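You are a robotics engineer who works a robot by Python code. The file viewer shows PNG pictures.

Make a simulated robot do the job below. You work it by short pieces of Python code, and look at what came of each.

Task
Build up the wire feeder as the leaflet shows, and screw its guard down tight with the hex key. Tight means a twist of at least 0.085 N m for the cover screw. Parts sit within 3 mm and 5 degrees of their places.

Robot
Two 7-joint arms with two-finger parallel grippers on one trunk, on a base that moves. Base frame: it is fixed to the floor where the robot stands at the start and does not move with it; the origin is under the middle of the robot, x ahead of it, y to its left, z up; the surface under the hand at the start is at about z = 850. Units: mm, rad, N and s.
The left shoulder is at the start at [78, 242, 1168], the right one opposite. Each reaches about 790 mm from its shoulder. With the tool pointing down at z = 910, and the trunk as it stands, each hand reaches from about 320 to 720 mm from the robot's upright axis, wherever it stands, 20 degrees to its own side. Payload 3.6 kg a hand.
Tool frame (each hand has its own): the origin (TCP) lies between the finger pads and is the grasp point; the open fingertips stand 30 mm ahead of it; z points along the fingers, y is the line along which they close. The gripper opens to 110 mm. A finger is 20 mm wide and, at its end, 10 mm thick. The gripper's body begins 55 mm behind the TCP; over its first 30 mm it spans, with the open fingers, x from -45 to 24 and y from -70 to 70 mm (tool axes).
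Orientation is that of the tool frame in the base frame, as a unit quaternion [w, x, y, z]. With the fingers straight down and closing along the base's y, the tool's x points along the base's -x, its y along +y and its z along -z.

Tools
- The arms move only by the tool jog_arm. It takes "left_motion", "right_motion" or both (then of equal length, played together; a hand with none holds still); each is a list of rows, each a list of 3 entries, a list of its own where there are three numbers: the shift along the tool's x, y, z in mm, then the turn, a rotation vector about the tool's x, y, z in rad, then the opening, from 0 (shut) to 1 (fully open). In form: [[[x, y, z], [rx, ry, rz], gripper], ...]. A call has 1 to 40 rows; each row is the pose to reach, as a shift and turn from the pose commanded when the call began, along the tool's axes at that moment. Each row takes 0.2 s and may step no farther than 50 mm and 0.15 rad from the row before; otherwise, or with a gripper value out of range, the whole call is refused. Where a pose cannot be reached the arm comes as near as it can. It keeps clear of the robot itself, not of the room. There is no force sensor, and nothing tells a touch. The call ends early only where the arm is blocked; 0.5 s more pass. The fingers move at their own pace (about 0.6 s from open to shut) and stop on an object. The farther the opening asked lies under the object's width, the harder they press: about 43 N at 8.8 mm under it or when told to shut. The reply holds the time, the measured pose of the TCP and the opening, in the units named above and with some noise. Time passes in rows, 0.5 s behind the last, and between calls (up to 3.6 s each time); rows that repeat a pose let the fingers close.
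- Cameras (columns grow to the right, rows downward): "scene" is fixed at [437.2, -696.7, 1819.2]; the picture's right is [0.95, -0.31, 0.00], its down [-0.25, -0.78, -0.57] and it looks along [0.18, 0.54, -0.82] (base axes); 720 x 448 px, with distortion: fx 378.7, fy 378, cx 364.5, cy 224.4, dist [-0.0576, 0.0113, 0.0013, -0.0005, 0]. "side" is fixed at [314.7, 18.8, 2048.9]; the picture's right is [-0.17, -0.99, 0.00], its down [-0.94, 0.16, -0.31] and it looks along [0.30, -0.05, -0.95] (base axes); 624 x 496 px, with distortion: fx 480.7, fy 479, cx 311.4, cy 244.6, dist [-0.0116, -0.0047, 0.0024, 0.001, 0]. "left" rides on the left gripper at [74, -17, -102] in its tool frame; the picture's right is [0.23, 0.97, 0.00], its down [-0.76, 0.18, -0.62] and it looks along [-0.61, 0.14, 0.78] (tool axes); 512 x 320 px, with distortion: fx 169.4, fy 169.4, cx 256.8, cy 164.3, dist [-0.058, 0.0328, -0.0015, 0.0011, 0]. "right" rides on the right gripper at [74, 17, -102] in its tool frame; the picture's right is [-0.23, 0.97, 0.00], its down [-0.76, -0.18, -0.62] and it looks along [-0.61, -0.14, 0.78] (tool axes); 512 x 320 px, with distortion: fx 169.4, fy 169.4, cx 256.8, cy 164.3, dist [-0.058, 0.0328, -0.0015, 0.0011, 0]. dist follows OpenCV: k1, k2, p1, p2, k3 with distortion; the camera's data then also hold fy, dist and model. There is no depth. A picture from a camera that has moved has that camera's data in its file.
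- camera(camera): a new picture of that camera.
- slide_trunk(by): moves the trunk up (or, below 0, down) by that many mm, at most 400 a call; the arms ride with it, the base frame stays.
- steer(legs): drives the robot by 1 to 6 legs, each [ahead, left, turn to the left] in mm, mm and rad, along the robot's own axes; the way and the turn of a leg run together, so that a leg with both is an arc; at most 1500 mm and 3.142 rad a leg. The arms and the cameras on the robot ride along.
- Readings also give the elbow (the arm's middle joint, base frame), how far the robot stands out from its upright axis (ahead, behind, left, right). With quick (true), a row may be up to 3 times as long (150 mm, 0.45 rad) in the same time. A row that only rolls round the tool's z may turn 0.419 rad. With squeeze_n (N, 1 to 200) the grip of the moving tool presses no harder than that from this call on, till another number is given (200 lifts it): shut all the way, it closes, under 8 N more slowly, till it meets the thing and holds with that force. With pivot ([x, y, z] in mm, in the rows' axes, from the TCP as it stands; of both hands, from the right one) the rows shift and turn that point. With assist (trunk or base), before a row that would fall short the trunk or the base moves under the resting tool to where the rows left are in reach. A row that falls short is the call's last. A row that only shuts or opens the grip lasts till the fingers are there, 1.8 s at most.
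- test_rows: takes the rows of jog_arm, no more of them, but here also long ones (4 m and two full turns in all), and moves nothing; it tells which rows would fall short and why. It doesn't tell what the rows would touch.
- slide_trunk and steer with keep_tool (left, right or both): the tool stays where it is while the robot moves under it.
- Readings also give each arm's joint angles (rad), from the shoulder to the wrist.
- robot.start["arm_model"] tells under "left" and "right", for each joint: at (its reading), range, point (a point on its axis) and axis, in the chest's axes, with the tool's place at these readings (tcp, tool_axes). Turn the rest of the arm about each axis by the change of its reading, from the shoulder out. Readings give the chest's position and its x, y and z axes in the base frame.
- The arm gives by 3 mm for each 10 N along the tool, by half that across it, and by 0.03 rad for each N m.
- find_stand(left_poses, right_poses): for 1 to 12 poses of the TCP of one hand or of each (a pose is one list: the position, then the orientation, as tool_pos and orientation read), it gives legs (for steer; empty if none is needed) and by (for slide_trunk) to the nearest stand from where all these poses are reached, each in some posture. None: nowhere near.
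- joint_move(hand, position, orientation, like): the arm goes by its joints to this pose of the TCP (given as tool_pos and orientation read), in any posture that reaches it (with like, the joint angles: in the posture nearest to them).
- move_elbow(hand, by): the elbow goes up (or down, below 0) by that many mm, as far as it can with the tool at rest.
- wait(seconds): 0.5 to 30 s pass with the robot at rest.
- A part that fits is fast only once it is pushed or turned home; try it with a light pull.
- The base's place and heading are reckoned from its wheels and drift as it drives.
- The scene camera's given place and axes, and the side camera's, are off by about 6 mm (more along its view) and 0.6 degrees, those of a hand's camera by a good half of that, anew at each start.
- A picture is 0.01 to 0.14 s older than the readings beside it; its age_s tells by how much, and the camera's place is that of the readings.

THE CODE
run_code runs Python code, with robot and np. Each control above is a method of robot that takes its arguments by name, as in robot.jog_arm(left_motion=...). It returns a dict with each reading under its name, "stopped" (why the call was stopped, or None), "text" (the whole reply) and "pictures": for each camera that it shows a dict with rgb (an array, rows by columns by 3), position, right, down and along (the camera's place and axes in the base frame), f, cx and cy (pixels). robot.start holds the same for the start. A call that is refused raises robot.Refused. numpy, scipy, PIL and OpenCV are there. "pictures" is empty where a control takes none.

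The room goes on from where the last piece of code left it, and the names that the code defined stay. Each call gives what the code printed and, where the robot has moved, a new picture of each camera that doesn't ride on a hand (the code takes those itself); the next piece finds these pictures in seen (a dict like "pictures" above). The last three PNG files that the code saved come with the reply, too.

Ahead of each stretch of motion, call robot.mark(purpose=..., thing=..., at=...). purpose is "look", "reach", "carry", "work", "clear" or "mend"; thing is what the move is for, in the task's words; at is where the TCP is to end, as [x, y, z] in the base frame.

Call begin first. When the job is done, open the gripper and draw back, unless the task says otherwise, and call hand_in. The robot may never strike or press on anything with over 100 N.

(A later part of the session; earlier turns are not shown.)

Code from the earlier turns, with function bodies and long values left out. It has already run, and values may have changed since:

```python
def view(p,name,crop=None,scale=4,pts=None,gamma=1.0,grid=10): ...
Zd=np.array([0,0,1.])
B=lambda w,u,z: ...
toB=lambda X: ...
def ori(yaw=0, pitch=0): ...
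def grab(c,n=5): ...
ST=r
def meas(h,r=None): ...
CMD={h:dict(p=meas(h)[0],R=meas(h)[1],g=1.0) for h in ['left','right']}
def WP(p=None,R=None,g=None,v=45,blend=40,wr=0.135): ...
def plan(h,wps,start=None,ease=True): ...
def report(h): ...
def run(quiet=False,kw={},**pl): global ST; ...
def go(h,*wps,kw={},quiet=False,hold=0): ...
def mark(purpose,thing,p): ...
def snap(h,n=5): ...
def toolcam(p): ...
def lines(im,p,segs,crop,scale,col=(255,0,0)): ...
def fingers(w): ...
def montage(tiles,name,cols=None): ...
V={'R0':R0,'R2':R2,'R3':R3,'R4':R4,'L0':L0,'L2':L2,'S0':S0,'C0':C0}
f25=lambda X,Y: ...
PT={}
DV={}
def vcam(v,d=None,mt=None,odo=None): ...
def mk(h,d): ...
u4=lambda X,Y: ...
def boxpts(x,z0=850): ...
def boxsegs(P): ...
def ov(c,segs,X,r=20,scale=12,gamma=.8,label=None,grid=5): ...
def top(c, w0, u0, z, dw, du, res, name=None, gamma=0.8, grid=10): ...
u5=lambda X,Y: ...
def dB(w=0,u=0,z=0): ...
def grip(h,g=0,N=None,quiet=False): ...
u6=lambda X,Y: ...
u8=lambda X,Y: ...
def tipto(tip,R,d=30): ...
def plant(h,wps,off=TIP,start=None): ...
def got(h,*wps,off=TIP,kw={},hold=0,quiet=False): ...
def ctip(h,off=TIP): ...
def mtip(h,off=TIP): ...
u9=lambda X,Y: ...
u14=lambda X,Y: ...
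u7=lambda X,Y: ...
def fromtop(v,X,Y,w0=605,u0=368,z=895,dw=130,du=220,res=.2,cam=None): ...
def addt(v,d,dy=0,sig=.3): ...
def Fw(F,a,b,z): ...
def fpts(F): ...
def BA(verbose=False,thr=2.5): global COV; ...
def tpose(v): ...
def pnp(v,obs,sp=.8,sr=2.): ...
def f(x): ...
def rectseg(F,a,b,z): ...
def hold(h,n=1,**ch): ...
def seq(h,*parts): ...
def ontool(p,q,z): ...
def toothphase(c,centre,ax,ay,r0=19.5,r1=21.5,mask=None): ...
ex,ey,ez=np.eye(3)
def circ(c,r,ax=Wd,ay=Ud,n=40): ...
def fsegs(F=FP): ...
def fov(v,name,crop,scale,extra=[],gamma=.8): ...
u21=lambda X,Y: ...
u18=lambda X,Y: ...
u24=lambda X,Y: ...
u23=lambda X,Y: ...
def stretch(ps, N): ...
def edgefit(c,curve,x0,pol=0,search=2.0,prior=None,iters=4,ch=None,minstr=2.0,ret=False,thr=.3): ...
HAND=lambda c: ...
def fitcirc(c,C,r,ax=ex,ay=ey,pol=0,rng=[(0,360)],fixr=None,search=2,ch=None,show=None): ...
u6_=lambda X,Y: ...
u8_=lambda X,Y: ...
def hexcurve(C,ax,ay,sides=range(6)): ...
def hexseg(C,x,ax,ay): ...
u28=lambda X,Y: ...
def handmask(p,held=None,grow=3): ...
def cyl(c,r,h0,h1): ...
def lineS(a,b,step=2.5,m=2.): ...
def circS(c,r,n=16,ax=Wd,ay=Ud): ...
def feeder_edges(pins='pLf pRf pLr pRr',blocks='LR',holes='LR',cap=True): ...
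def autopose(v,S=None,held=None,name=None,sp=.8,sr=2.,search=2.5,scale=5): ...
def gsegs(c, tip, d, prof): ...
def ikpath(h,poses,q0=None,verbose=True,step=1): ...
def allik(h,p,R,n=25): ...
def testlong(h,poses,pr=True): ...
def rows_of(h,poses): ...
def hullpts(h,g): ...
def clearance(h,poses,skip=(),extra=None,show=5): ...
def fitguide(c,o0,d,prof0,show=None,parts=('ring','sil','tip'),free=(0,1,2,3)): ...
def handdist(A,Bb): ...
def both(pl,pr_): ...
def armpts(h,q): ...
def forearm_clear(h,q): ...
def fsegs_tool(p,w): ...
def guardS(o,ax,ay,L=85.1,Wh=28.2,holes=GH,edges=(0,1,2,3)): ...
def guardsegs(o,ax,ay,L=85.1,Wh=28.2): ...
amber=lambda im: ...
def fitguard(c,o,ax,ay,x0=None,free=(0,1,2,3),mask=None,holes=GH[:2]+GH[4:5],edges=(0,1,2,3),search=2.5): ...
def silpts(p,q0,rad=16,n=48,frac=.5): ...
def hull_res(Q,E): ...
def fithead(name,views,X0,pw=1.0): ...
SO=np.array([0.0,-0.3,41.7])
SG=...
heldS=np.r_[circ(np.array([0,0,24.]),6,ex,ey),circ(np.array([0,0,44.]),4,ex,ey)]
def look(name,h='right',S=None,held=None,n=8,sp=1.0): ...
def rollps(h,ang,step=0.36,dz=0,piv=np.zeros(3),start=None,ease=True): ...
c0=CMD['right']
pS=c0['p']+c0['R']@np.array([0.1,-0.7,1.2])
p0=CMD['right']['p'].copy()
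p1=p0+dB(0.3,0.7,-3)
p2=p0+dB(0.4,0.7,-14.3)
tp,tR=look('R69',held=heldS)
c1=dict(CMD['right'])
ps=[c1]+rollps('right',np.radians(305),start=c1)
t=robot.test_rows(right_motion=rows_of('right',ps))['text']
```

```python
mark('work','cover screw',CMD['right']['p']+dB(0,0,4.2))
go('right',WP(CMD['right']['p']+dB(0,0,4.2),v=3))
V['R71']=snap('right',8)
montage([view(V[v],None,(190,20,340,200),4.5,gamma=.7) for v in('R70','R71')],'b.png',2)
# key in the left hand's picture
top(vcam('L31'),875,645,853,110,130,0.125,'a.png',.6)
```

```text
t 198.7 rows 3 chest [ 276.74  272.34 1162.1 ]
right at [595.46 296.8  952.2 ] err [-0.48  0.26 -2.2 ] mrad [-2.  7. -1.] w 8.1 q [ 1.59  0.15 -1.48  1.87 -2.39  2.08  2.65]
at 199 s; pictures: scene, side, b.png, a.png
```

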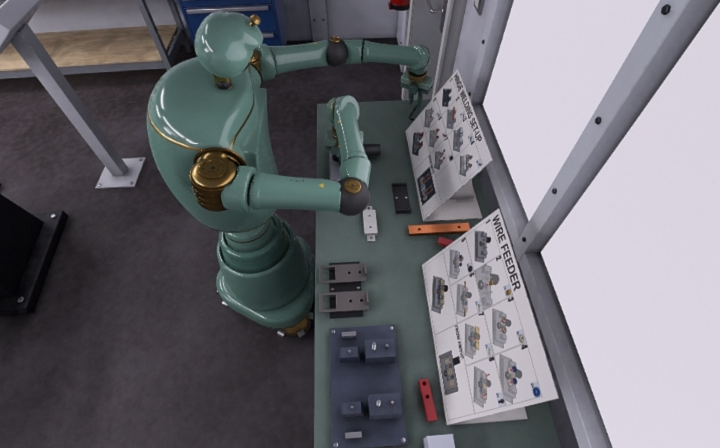

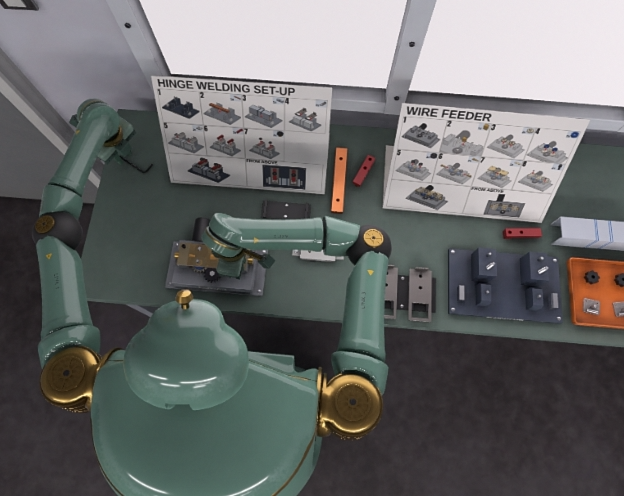

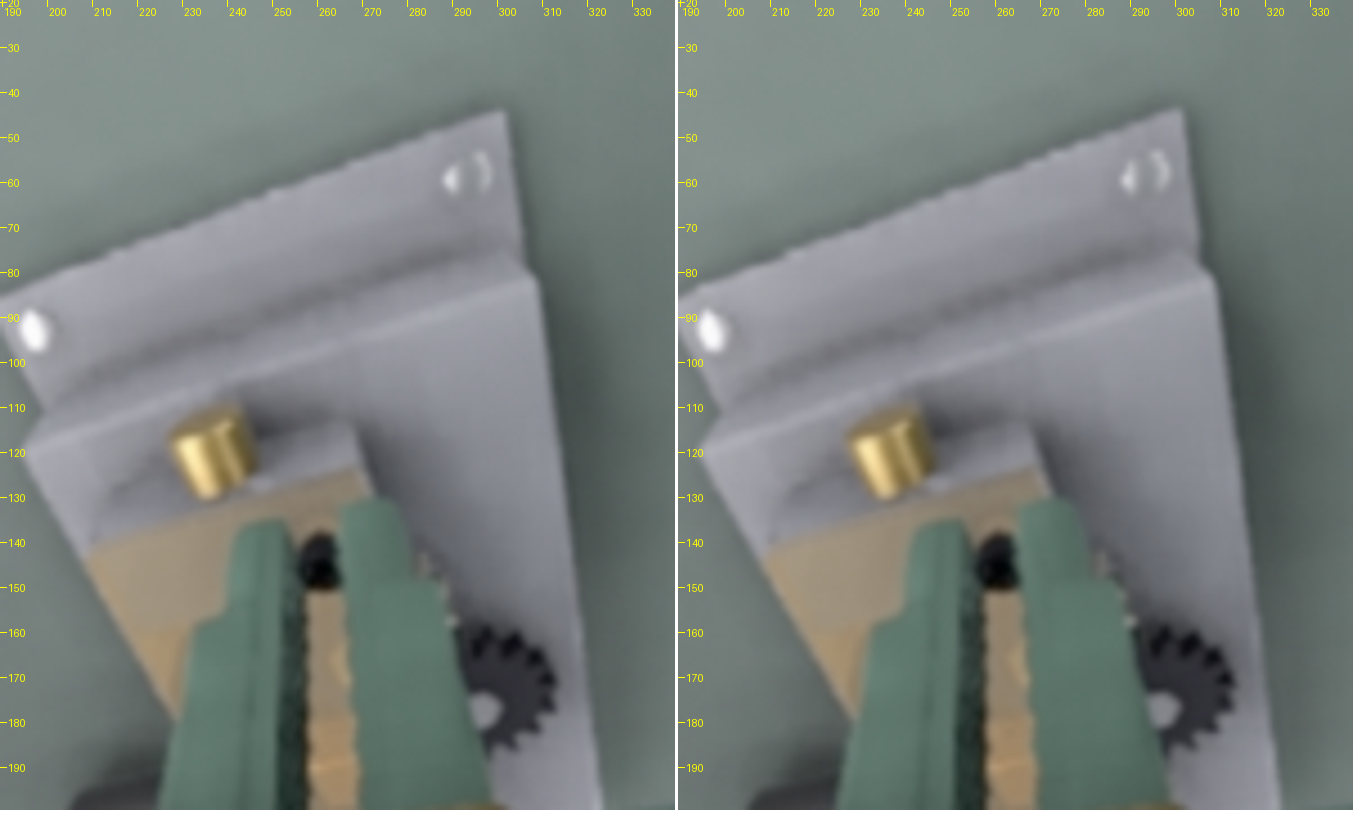

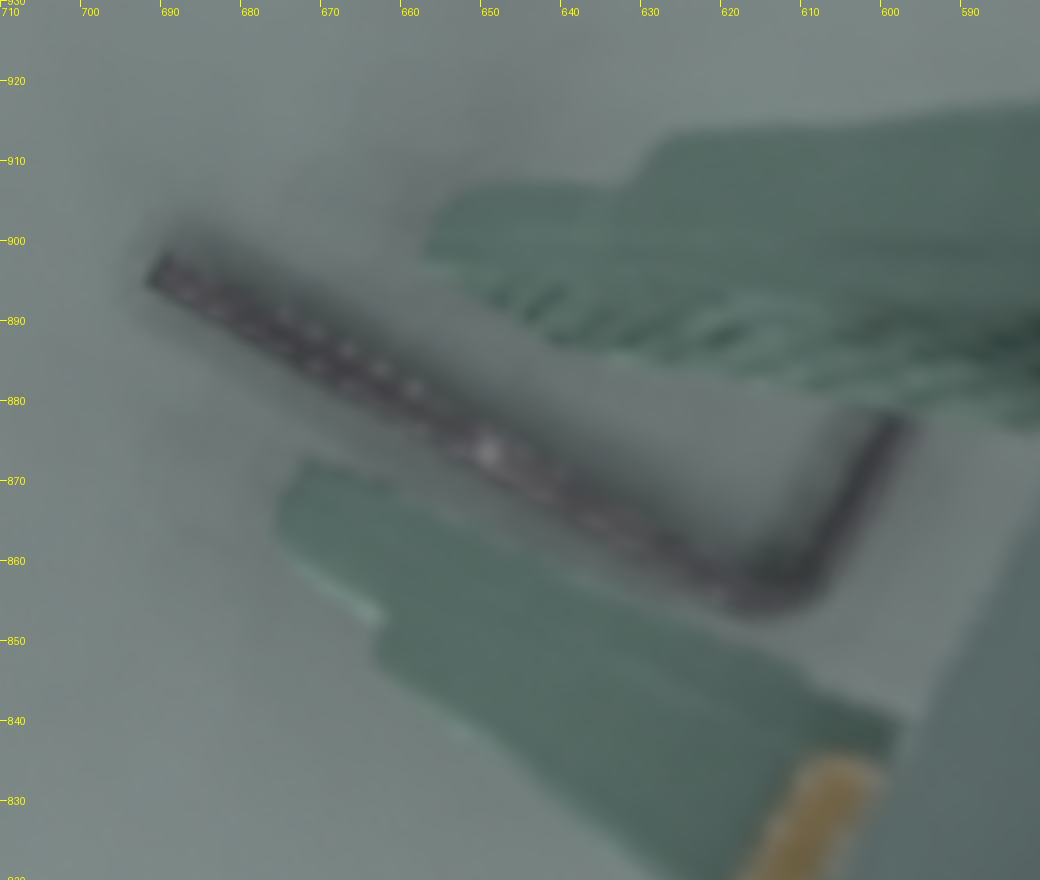

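```python
KC=B(851.5,610.5,853.1); KE=B(896.7,690.5,853.1); ke=(KE-KC)/np.linalg.norm(KE-KC); kyaw=180+np.degrees(np.arctan2(toB(ke)[1],toB(ke)[0])); print(kyaw,np.linalg.norm(KE-KC))
KP=7; GG=70
Rk=ori(kyaw,KP); tipk=KC+ke*GG; tipk[2]=850.6+10*np.sin(np.radians(KP)); pk=tipto(tipk,Rk)
# key frame in the left tool frame
KCL=Rk.T@(KC-pk); KeL=Rk.T@ke; KnL=Rk.T@(-Zd); KsL=np.cross(KnL,KeL); print(KCL,KeL,KsL,KnL)
def handover(al,Cw,D=38):
    RL=ori(270,KP-al); pL=Cw-RL@KCL; e=RL@KeL; s_=RL@KsL; n=RL@KnL
    RR=np.stack([s_,n,e],1); pR=Cw+e*(D-30); return pL,RL,pR,RR
pr=CMD['right']['p'].copy()
a1=seq('right',[WP(pr+dB(0,0,-1.5),g=0.2,v=3)],('g',0.2,1))
for al,Cw in((50,B(640,320,1050)),(55,B(650,320,1060)),(45,B(660,330,1040))):
    pL,RL,pR,RR=handover(al,Cw); preR=pR-55*RR[:,2]
    rr=a1+plan('right',[WP(pr+dB(0,0,25),ori(-268),v=15,blend=10),WP(preR,RR,v=40)],a1[-1])
    rr2=plan('right',[WP(pR,v=15)],rr[-1])
    ll=plan('left',[WP(pk,Rk,v=15,blend=0),WP(pk+dB(-5,-5,40),v=25,blend=20),WP(B(740,520,990),ori(262,-18)),WP(pL,RL,v=35)])
    n=max(len(rr),len(ll)); rr=rr+[rr[-1]]*(n-len(rr))+rr2; ll=ll+[ll[-1]]*(len(rr)-len(ll))
    print(al,len(rr),handdist(ll,rr)[-6:]); ikpath('left',ll); ikpath('right',rr); clearance('left',ll); clearance('right',rr[3:])
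    print(robot.test_rows(**both(ll,rr))['text'])
```

```text
240.53355172487986 91.88601634634082
[-69.32  -0.    20.2 ] [0.99 0.   0.12] [-0.  1. -0.] [-0.12  0.    0.99]
50 22 [65. 62. 53. 40. 26. 19.]
left worst 0.00 end q [ 1.5   0.99 -1.29  2.13  2.19 -1.22 -0.19] margin 0.39
right worst 0.00 end q [ 1.52  0.4  -1.23  1.94 -2.01  1.4   1.08] margin 0.35
clear: [('table', 'finger', 4.6, 1), ('leafH', 'body', 32.3, 4), ('pins', 'finger', 56.8, 11), ('leafH', 'finger', 58.3, 5), ('blkL', 'finger', 64.1, 10)]
clear: [('blkR', 'finger', 31.1, 0), ('pins', 'finger', 31.2, 0), ('rolls', 'finger', 35.6, 0), ('body', 'finger', 55.5, 0), ('base', 'finger', 89.0, 0)]
every row is in reach
55 22 [65. 62. 53. 40. 26. 19.]
left worst 0.00 end q [ 1.47  1.   -1.28  2.09  2.23 -1.14 -0.3 ] margin 0.43
right worst 0.00 end q [ 1.6   0.36 -1.25  1.87 -2.    1.5   1.04] margin 0.35
clear: [('table', 'finger', 4.7, 1), ('leafH', 'body', 32.3, 4), ('leafH', 'finger', 58.4, 5), ('pins', 'finger', 61.9, 11), ('blkL', 'finger', 68.6, 10)]
clear: [('blkR', 'finger', 30.9, 0), ('pins', 'finger', 31.1, 0), ('rolls', 'finger', 35.4, 0), ('body', 'finger', 55.3, 0), ('base', 'finger', 88.8, 0)]
every row is in reach
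45 22 [65. 62. 53. 40. 26. 19.]
left worst 0.00 end q [ 1.55  0.96 -1.32  2.05  2.21 -1.32 -0.18] margin 0.47
right worst 0.00 end q [ 1.46  0.39 -1.21  1.87 -1.98  1.3   1.02] margin 0.35
clear: [('table', 'finger', 5.7, 1), ('leafH', 'body', 33.6, 4), ('pins', 'finger', 57.1, 12), ('leafH', 'finger', 61.2, 5), ('blkL', 'finger', 64.4, 11)]
clear: [('pins', 'finger', 31.3, 0), ('blkR', 'finger', 31.3, 0), ('rolls', 'finger', 35.9, 0), ('body', 'finger', 55.7, 0), ('base', 'finger', 89.2, 0)]
every row is in reach
at 199 s; pictures: scene, side
```

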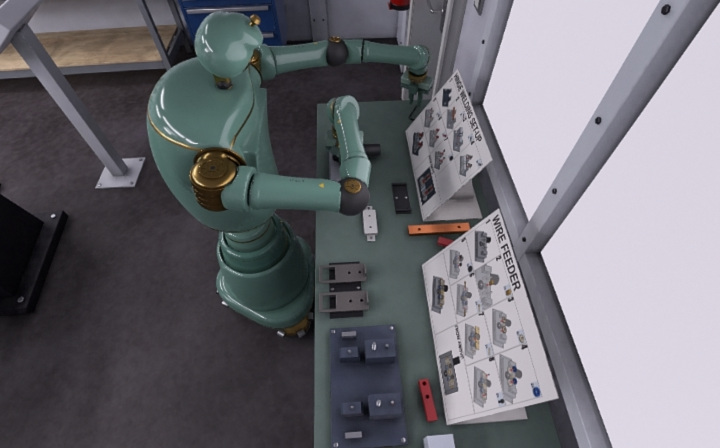

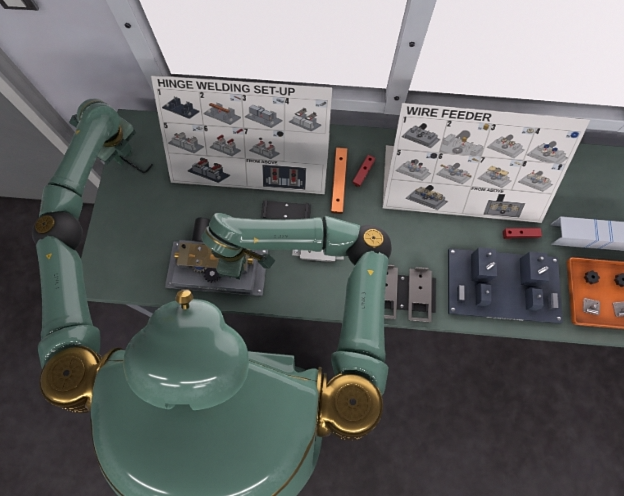

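```python
mark('clear','cover screw',pr+dB(0,0,25))
run(right=a1,quiet=True)
V['R72']=snap('right',8)
pk1=pk+dB(0.3,-0.3,-1.5)
ll=plan('left',[WP(pk1+dB(0,0,6),Rk,g=0.16,v=10,blend=2),WP(pk1,v=3)])
rr=plan('right',[WP(pr+dB(0,0,28),ori(-262),v=10)])
mark('reach','hex key',pk1)
run(left=ll,right=rr)
V['L32']=snap('left',8); V['R73']=snap('right',8)
tp,tR=meas('left'); print(toB(tp+tR@np.array([-10,0,30])),tR.T@(KC-tp),tR.T@(KE-tp))
def keysegs(C,e,s_,L=92,Ls=33,r=2.7):
    return [[C+e*L+s_*r,C+e*r+s_*r,C+s_*Ls+e*r,C+s_*Ls-e*r,C-e*r-s_*r,C+e*L-s_*r,C+e*L+s_*r]]
cr=(215,75,305,205); lines(view(V['L32'],None,cr,8,None,.6),vcam('L32'),keysegs(KC,ke,np.cross(-Zd,ke)),cr,8).save('a.png')
montage([ov(vcam(v),[circ(np.r_[PT['holeR'][:2],z],r,ex,ey) for z,r in((922.5,4.75),(928.3,4.75))],np.r_[PT['holeR'][:2],925],12,24,.45,v) for v in('R72','R73')],'b.png',2)
```

```text
t 200.9 rows 6 chest [ 276.88  272.58 1162.2 ]
left at [884.08 667.03 882.1 ] err [-0.36 -0.93  2.  ] mrad [-6. -2.  1.] w 17.8 q [ 1.55  0.46 -1.4   0.48  1.81 -1.67 -1.55]
right at [595.07 297.52 983.3 ] err [-0.88  0.98  0.9 ] mrad [-3. -1.  3.] w 22.5 q [ 1.68  0.15 -1.46  1.87 -2.31  2.08  2.44]
[881.05 661.38 851.13] [-68.2   -0.74  21.14] [23.06 -0.67 31.92]
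at 201 s; pictures: scene, side, a.png, b.png
```

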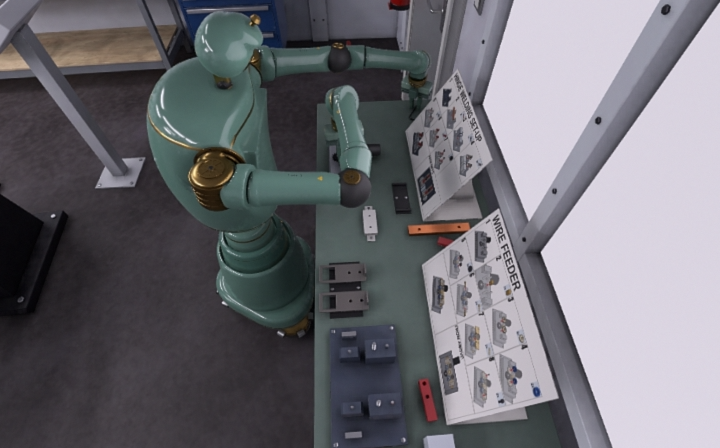

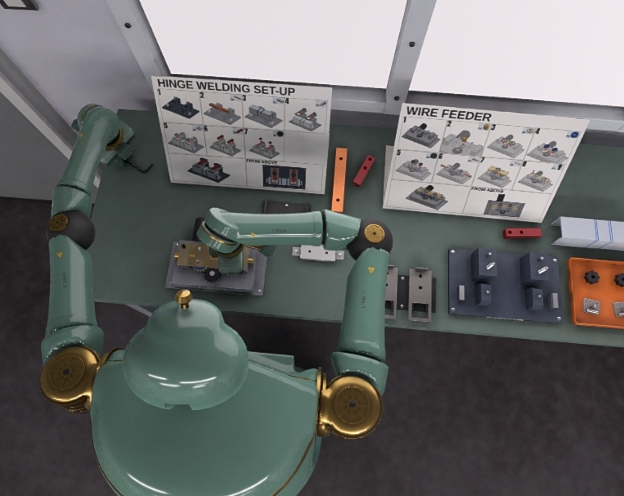

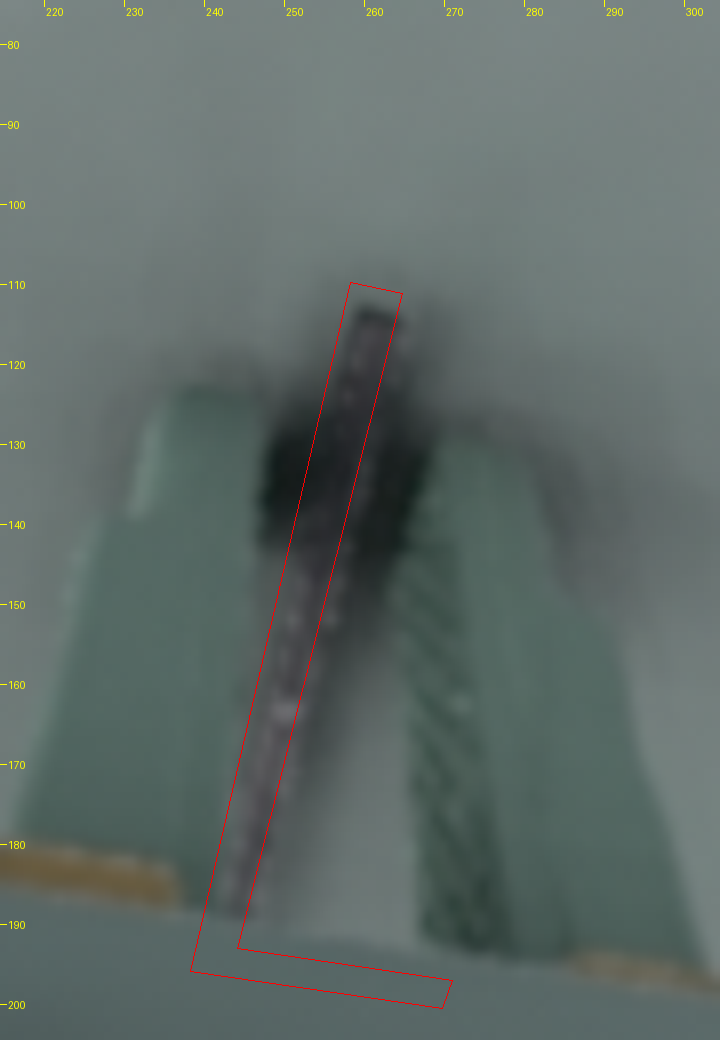

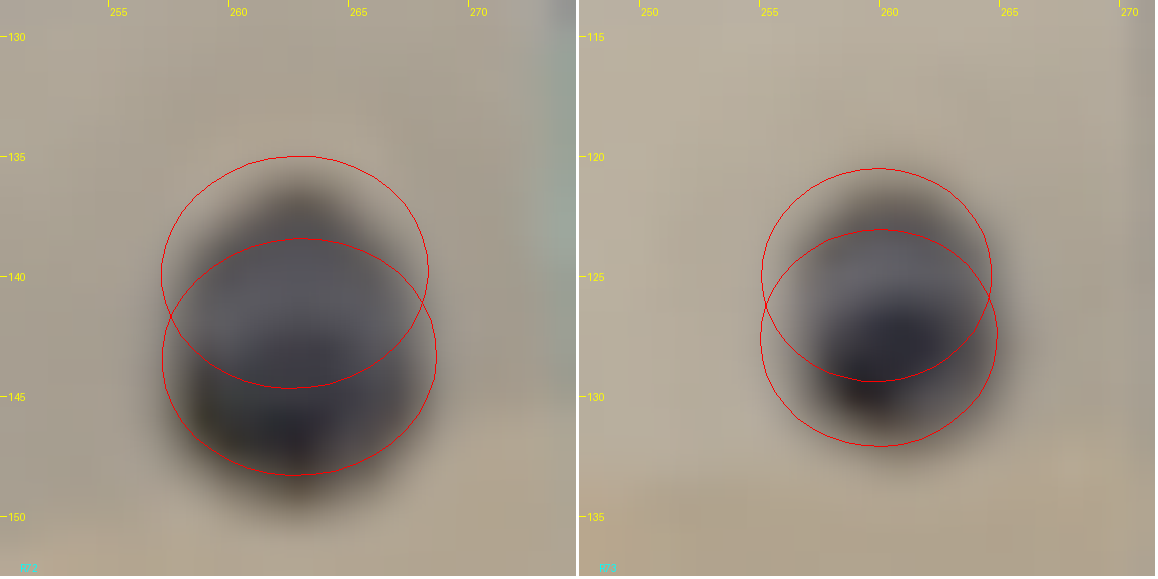

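```python
pk2=CMD['left']['p']+dB(0,0,-1.2)
mark('reach','hex key',pk2)
run(left=seq('left',[WP(pk2,v=3)],('g',0.16,1),('g',0,3)))
V['L33']=snap('left',8); KPICK=dict(CMD['left']); KPICKm=meas('left')
al=50; Cw=B(645,320,1040); pL,RL,pR,RR=handover(al,Cw)
mark('carry','hex key',pL)
go('left',WP(pk2+dB(-2,-2,25),v=8))
V['L34']=snap('left',8)
cr=(225,85,295,205)
montage([lines(view(V[v],None,cr,8,None,.6),toolcam(V[v]),keysegs(np.array([-69.3,0,20.6]),KeL,KsL),cr,8) for v in('L33','L34')],'a.png',2)
view(grab('side',8),'b.png',(80,100,180,190),10,gamma=.7)
```

```text
t 202.3 rows 5 chest [ 276.59  272.51 1162.2 ]
left at [883.76 667.05 881.8 ] err [-0.67 -0.91  2.9 ] mrad [-4. -0.  1.] w 4.2 q [ 1.55  0.45 -1.39  0.47  1.81 -1.67 -1.55]
t 203.6 rows 5 chest [ 276.76  272.66 1162.2 ]
left at [880.86 665.89 906.1 ] err [-1.57 -0.08  2.2 ] mrad [-0. -2.  2.] w 4.2 q [ 1.57  0.52 -1.38  0.61  1.84 -1.76 -1.45]
at 204 s; pictures: scene, side, a.png, b.png
```

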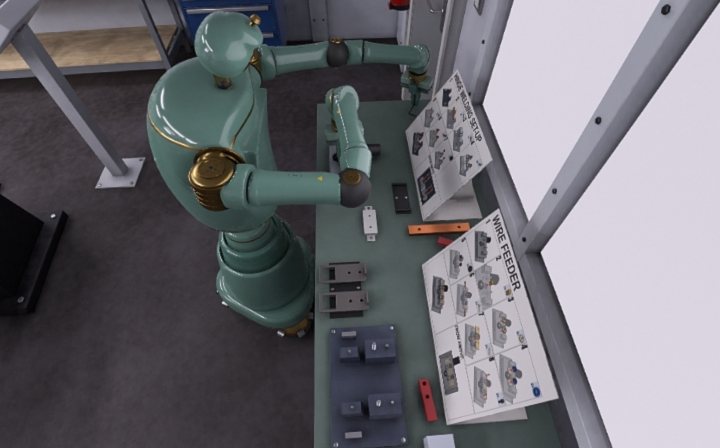

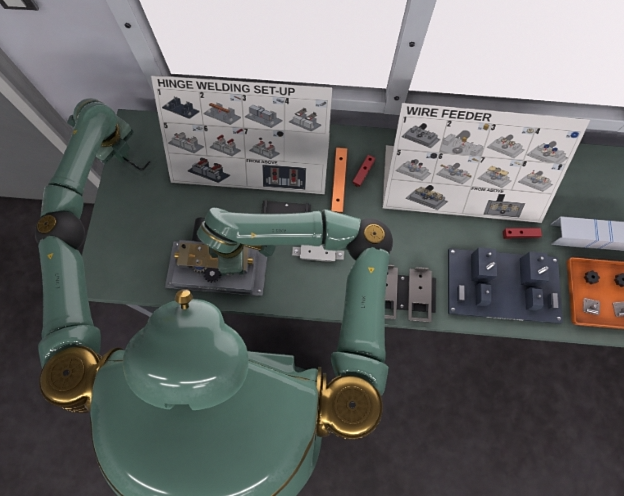

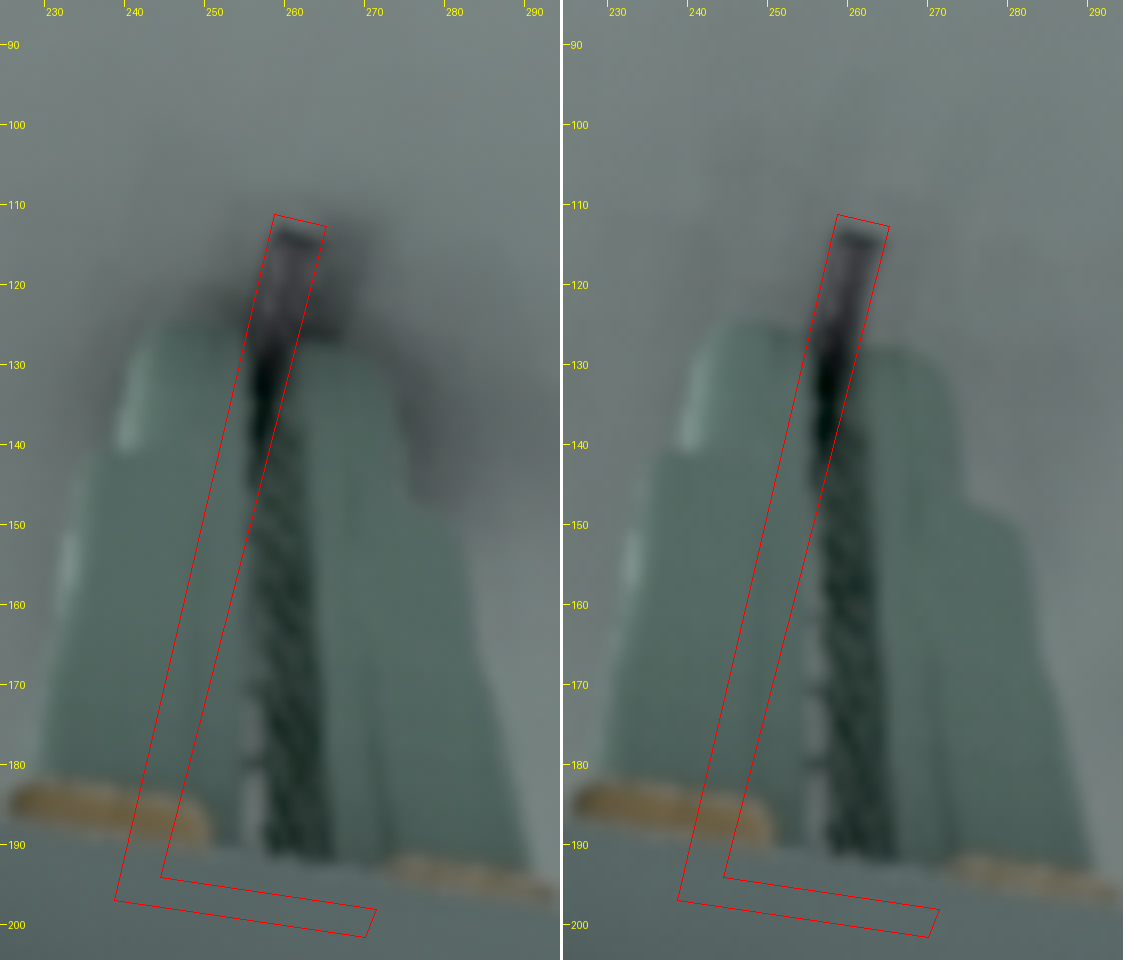

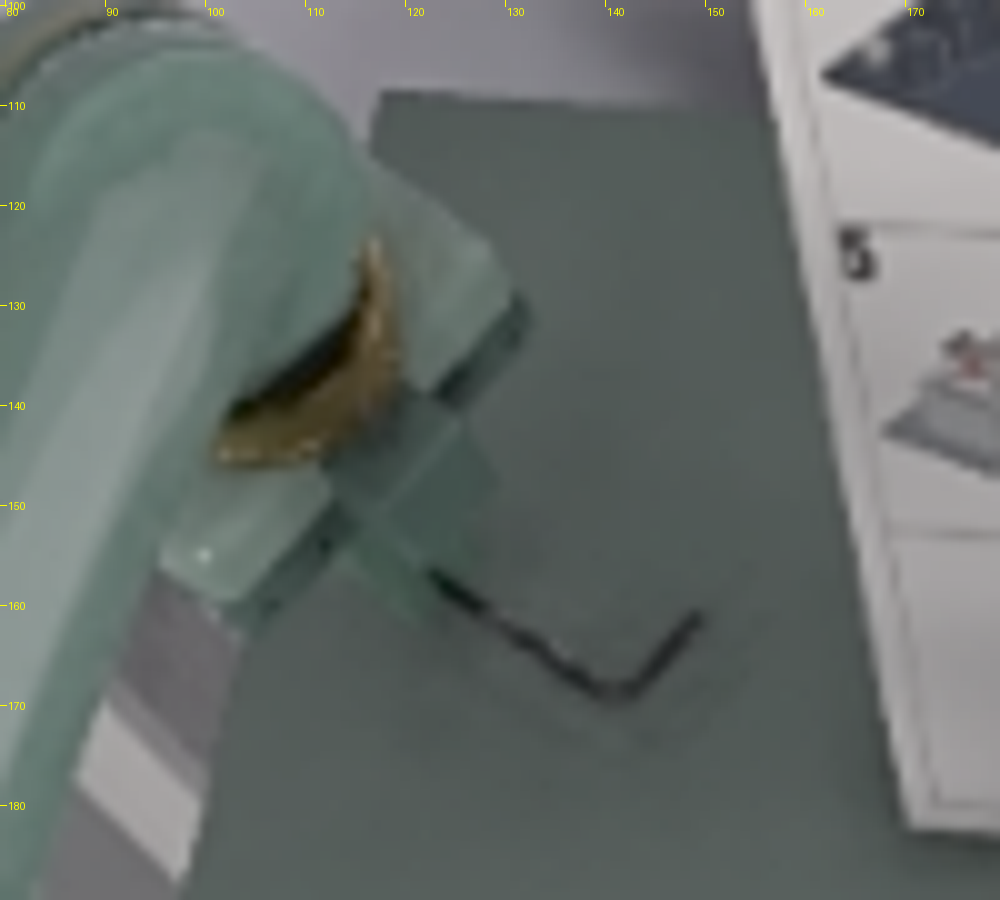

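```python
preR=pR-60*RR[:,2]
ll=plan('left',[WP(CMD['left']['p']+dB(-25,-12,35),v=25,blend=20),WP(B(745,520,990),ori(262,-18),v=38),WP(pL,RL,v=30)])
rr=plan('right',[WP(B(610,270,1040),ori(-240),v=25),WP(preR,RR,v=25,g=0.22)])
rr=hold('right',max(0,len(ll)-len(rr)))+rr
print(len(ll),len(rr),handdist(ll,rr)); clearance('left',ll); clearance('right',rr)
t=robot.test_rows(**both(ll,rr))['text']; print(t)
if t.startswith('every'):
    mark('carry','hex key',pL); run(left=ll,right=rr)
    V['L35']=snap('left',8); V['R74']=snap('right',8); V['S6']=grab('side',8); DV['S6']=DV['S2']; V['C6']=grab('scene',8); DV['C6']=DV['C2']
    tp,tR=meas('left'); ks=keysegs(tp+tR@np.array([-70,0,20.6]),tR@KeL,tR@KsL)
    cr=(180,40,340,200); lines(view(V['R74'],None,cr,6,None,.6),vcam('R74'),ks,cr,6).save('a.png')
    view(V['L35'],'b.png',None,2,gamma=.7,grid=20)
    montage([ov(vcam(v),ks,tp+tR@np.array([-40,0,24]),40,7,.6,v) for v in('S6','C6')],'c.png',2)
```

```text
14 14 [301. 291. 278. 261. 237. 213. 191. 174. 160. 141. 119.  97.  76.  67.]
clear: [('table', 'finger', 32.0, 0), ('leafH', 'body', 40.0, 2), ('pins', 'finger', 52.6, 12), ('rolls', 'finger', 63.6, 11), ('blkL', 'finger', 64.5, 11)]
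clear: [('pins', 'finger', 34.3, 0), ('blkR', 'finger', 37.4, 0), ('rolls', 'finger', 41.5, 0), ('body', 'finger', 61.9, 0), ('base', 'finger', 95.4, 0)]
every row is in reach
t 207.0 rows 14 chest [ 276.91  272.49 1161.7 ]
left at [ 642.79  387.02 1007.6 ] err [-2.21  2.54  0.11] mrad [ 1. -2.  1.] w 4.2 q [ 1.5   1.   -1.32  2.12  2.17 -1.19 -0.23]
right at [ 646.57  287.29 1080.8 ] err [1.57 0.71 0.97] mrad [ 2. -4. -0.] w 23.0 q [ 1.56  0.5  -1.13  1.97 -1.93  1.49  1.  ]
at 207 s; pictures: scene, side, a.png, b.png, c.png
```

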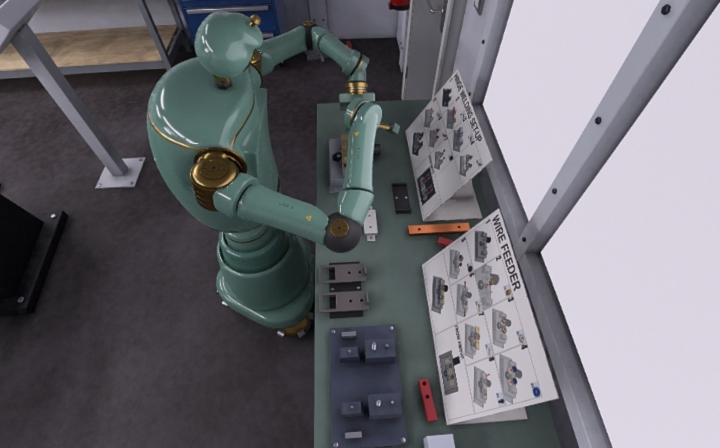

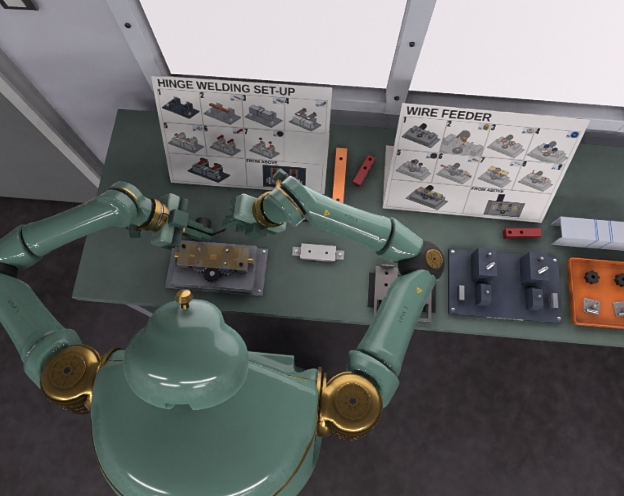

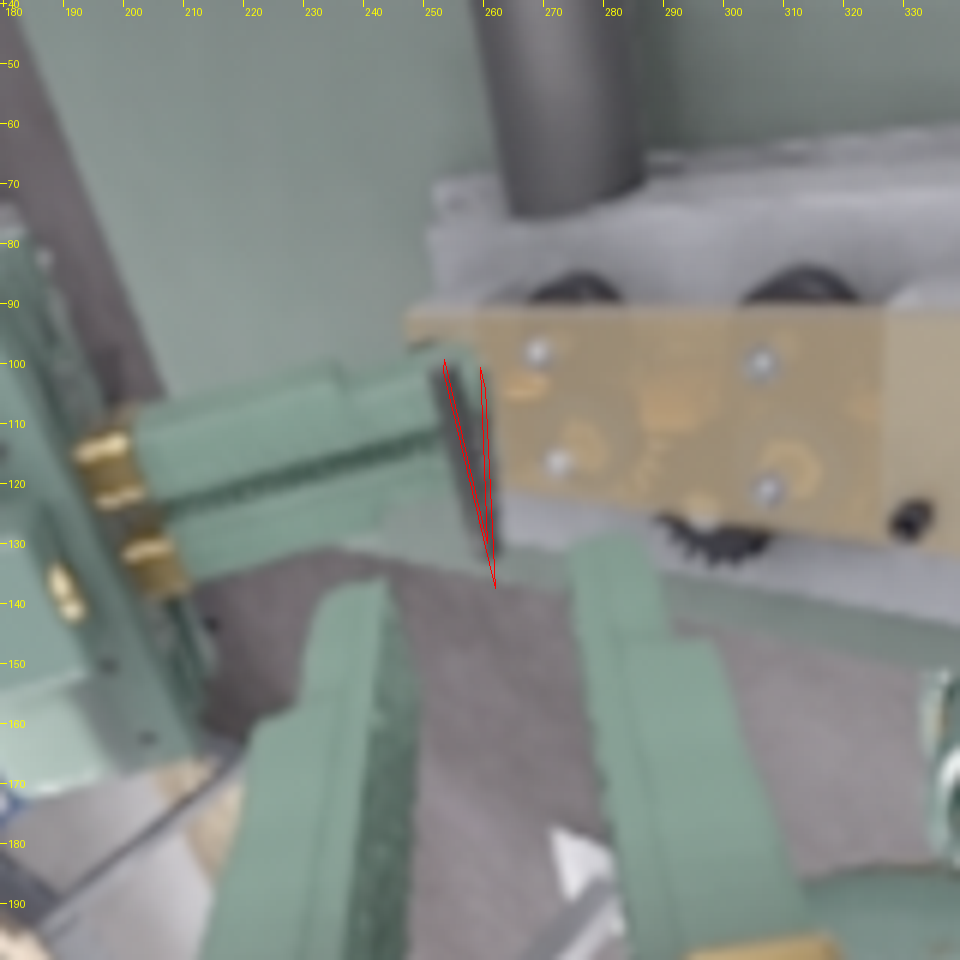

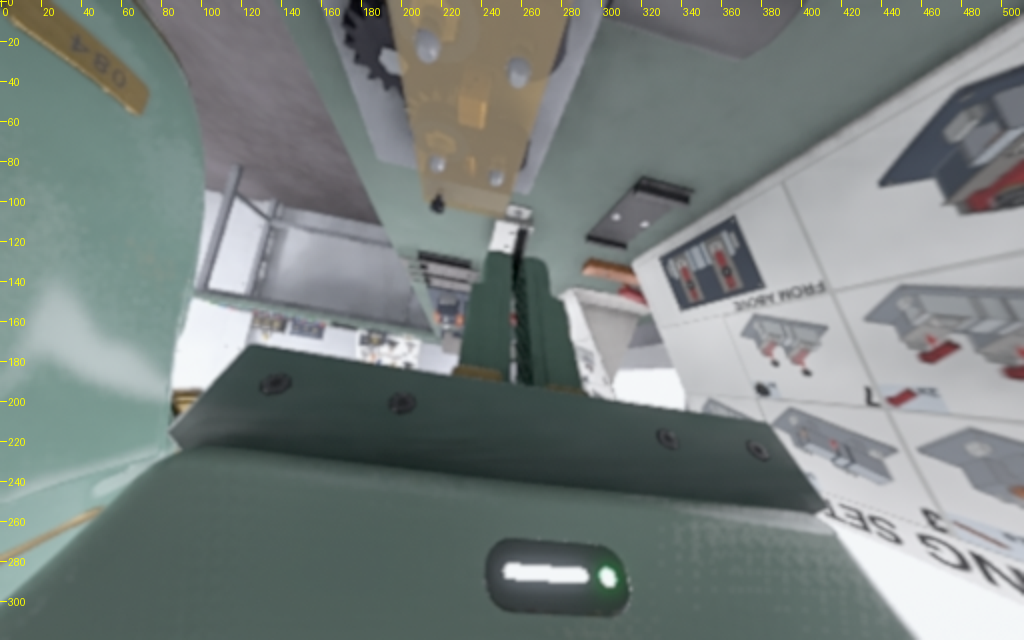

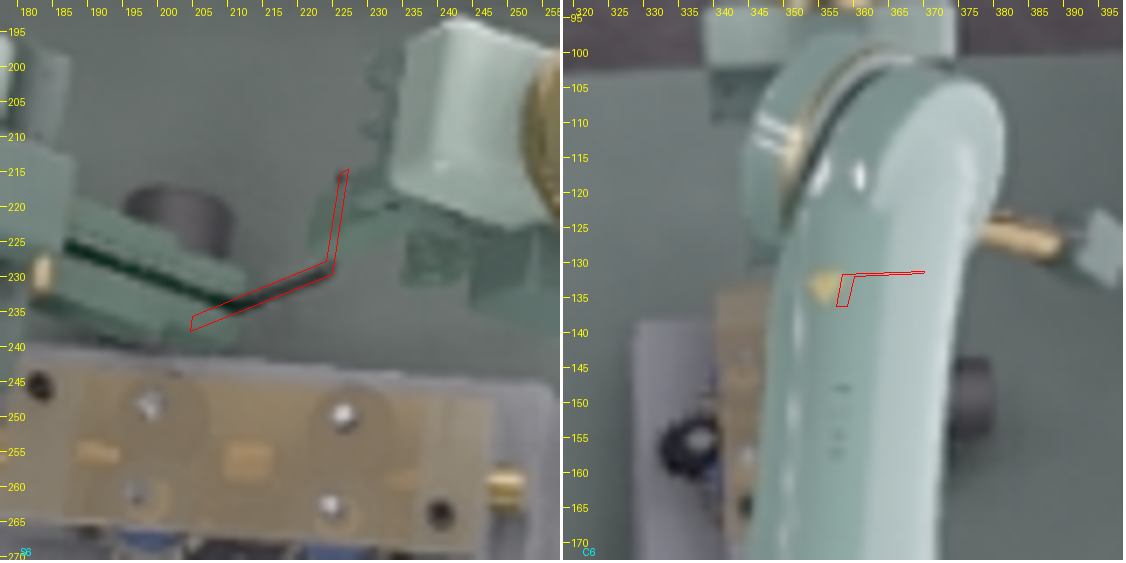

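```python
KCL2=np.array([-70,0,20.6])
tpL,tRL=meas('left'); tpR,tRR=meas('right')
Cw_=tpL+tRL@KCL2; print(tRR.T@(Cw_-tpR),tRR.T@tRL@KeL,tRR.T@tRL@KsL)
d=tRR.T@(Cw_-tpR)-np.array([0,-0.5,-8]); pR2=CMD['right']['p']+RR@d
ps=plan('right',[WP(pR2-RR[:,2]*42,v=12,blend=6),WP(pR2,v=12,g=0.18)])
print(handdist([CMD['left']],ps))
t=robot.test_rows(right_motion=rows_of('right',ps))['text']; print(t)
if t.startswith('every'):
    mark('reach','hex key',pR2); run(right=ps); report('left')
    V['R75']=snap('right',8); V['L36']=snap('left',8); V['S7']=grab('side',8); DV['S7']=DV['S2']
    tpL,tRL=meas('left'); tpR,tRR=meas('right'); Cw_=tpL+tRL@KCL2; print(tRR.T@(Cw_-tpR))
    ks=keysegs(Cw_,tRL@KeL,tRL@KsL)
    cr=(205,90,315,200); lines(view(V['R75'],None,cr,9,None,.6),vcam('R75'),ks,cr,9).save('a.png')
    ov(vcam('S7'),ks,Cw_,40,10,.6).save('c.png')
```

```text
[-3.94 -0.22 53.22] [-0.  0.  1.] [1. 0. 0.]
[64. 60. 54. 43. 34. 24. 19.]
every row is in reach
t 209.2 rows 7 chest [ 276.88  272.58 1161.7 ]
right at [ 642.24  325.62 1033.3 ] err [ 1.18 -0.09  0.55] mrad [1. 4. 3.] w 19.5 q [ 1.49  0.4  -1.22  1.94 -2.04  1.41  1.06]
left at [ 642.86  387.14 1007.5 ] err [-2.14  2.66  0.01] mrad [ 1. -2.  1.] w 4.2 q [ 1.5   1.   -1.32  2.12  2.17 -1.19 -0.23]
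[ 0.58 -1.51 -7.64]
at 209 s; pictures: scene, side, a.png, c.png
```

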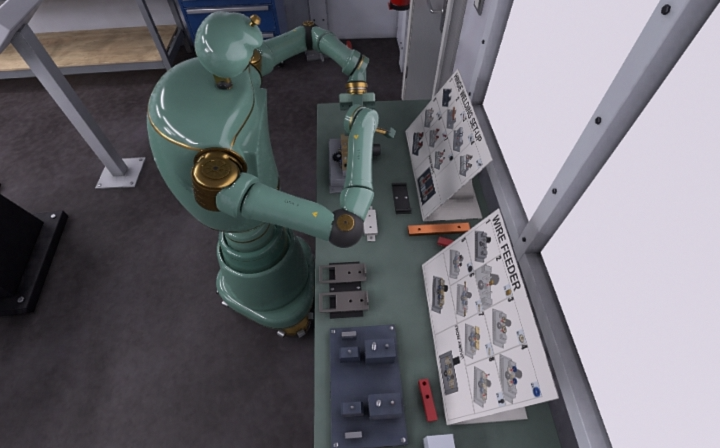

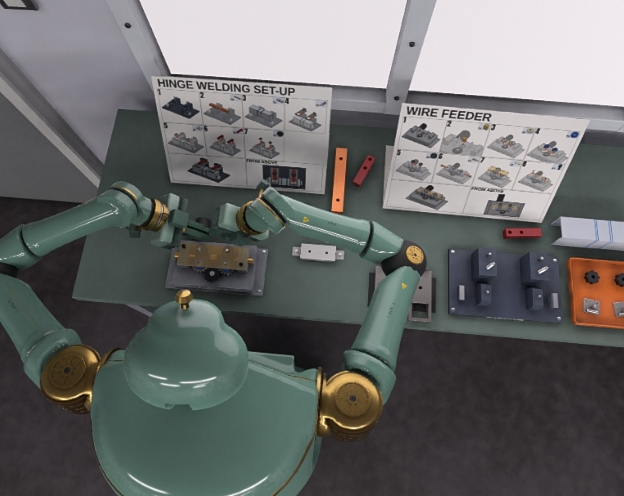

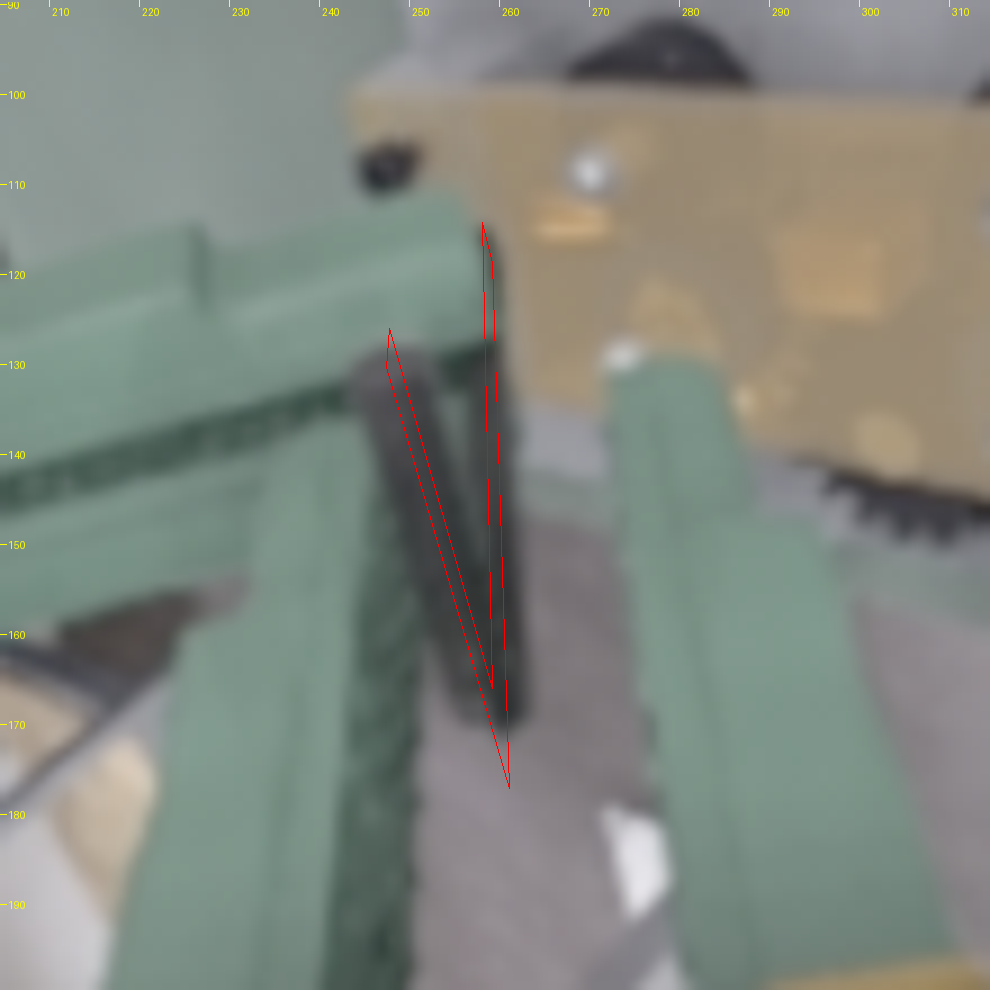

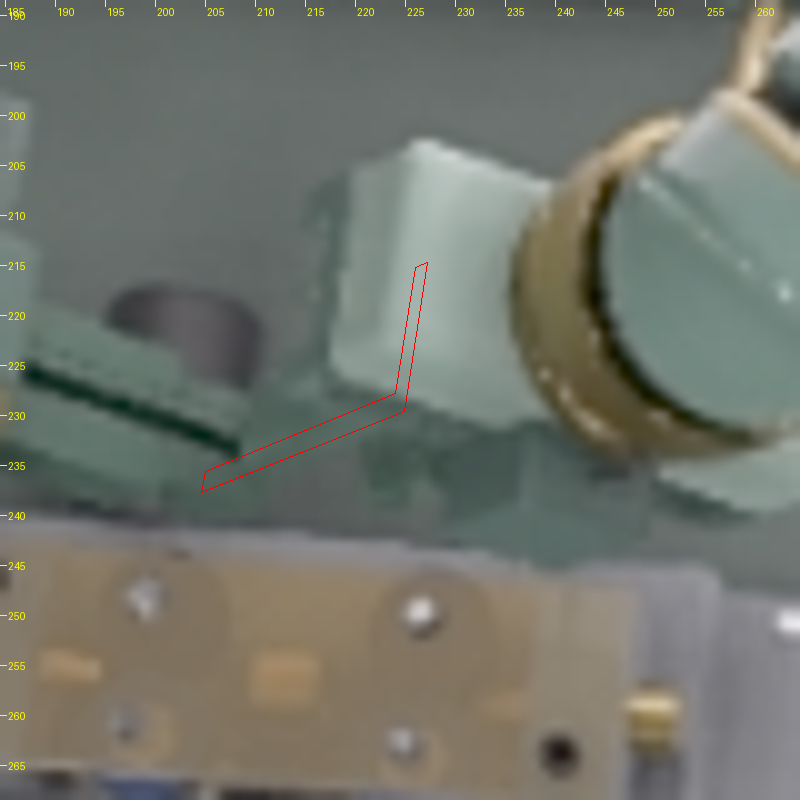

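```python
c0=CMD['right']; pR3=c0['p']+c0['R']@np.array([0.4,-1.3,0])
mark('reach','hex key',pR3)
run(right=seq('right',[WP(pR3,v=3)],('g',0.18,1),('g',0,3))); report('left')
V['R76']=snap('right',8)
HAND_L=dict(CMD['left']); HAND_R=dict(CMD['right']); HANDm=(meas('left'),meas('right'))
if 3<ST['right_width']<6.5:
    mark('clear','hex key',CMD['left']['p'])
    run(left=hold('left',2,g=0.2))
    V['R77']=snap('right',8); V['L37']=snap('left',8)
    ks=keysegs(np.array([0,0,-7.6]),ez,ex); cr=(225,100,295,190)
    montage([lines(view(V[v],None,cr,9,None,.6),toolcam(V[v]),ks,cr,9) for v in('R76','R77')],'a.png',2)
```

```text
t 210.6 rows 5 chest [ 276.88  272.58 1161.7 ]
right at [ 641.71  328.07 1033.3 ] err [ 0.25  1.36 -0.29] mrad [-0.  1. -1.] w 4.4 q [ 1.49  0.39 -1.22  1.94 -2.04  1.41  1.07]
left at [ 642.74  387.21 1007.8 ] err [-2.26  2.74  0.31] mrad [-2. -2.  2.] w 4.2 q [ 1.5   1.   -1.32  2.12  2.17 -1.19 -0.23]
t 211.4 rows 2 chest [ 276.91  272.49 1161.7 ]
left at [ 643.06  386.78 1008.6 ] err [-1.94  2.3   1.11] mrad [-1. -0.  2.] w 22.2 q [ 1.5   0.99 -1.32  2.12  2.17 -1.19 -0.23]
at 211 s; pictures: scene, side, a.png
```

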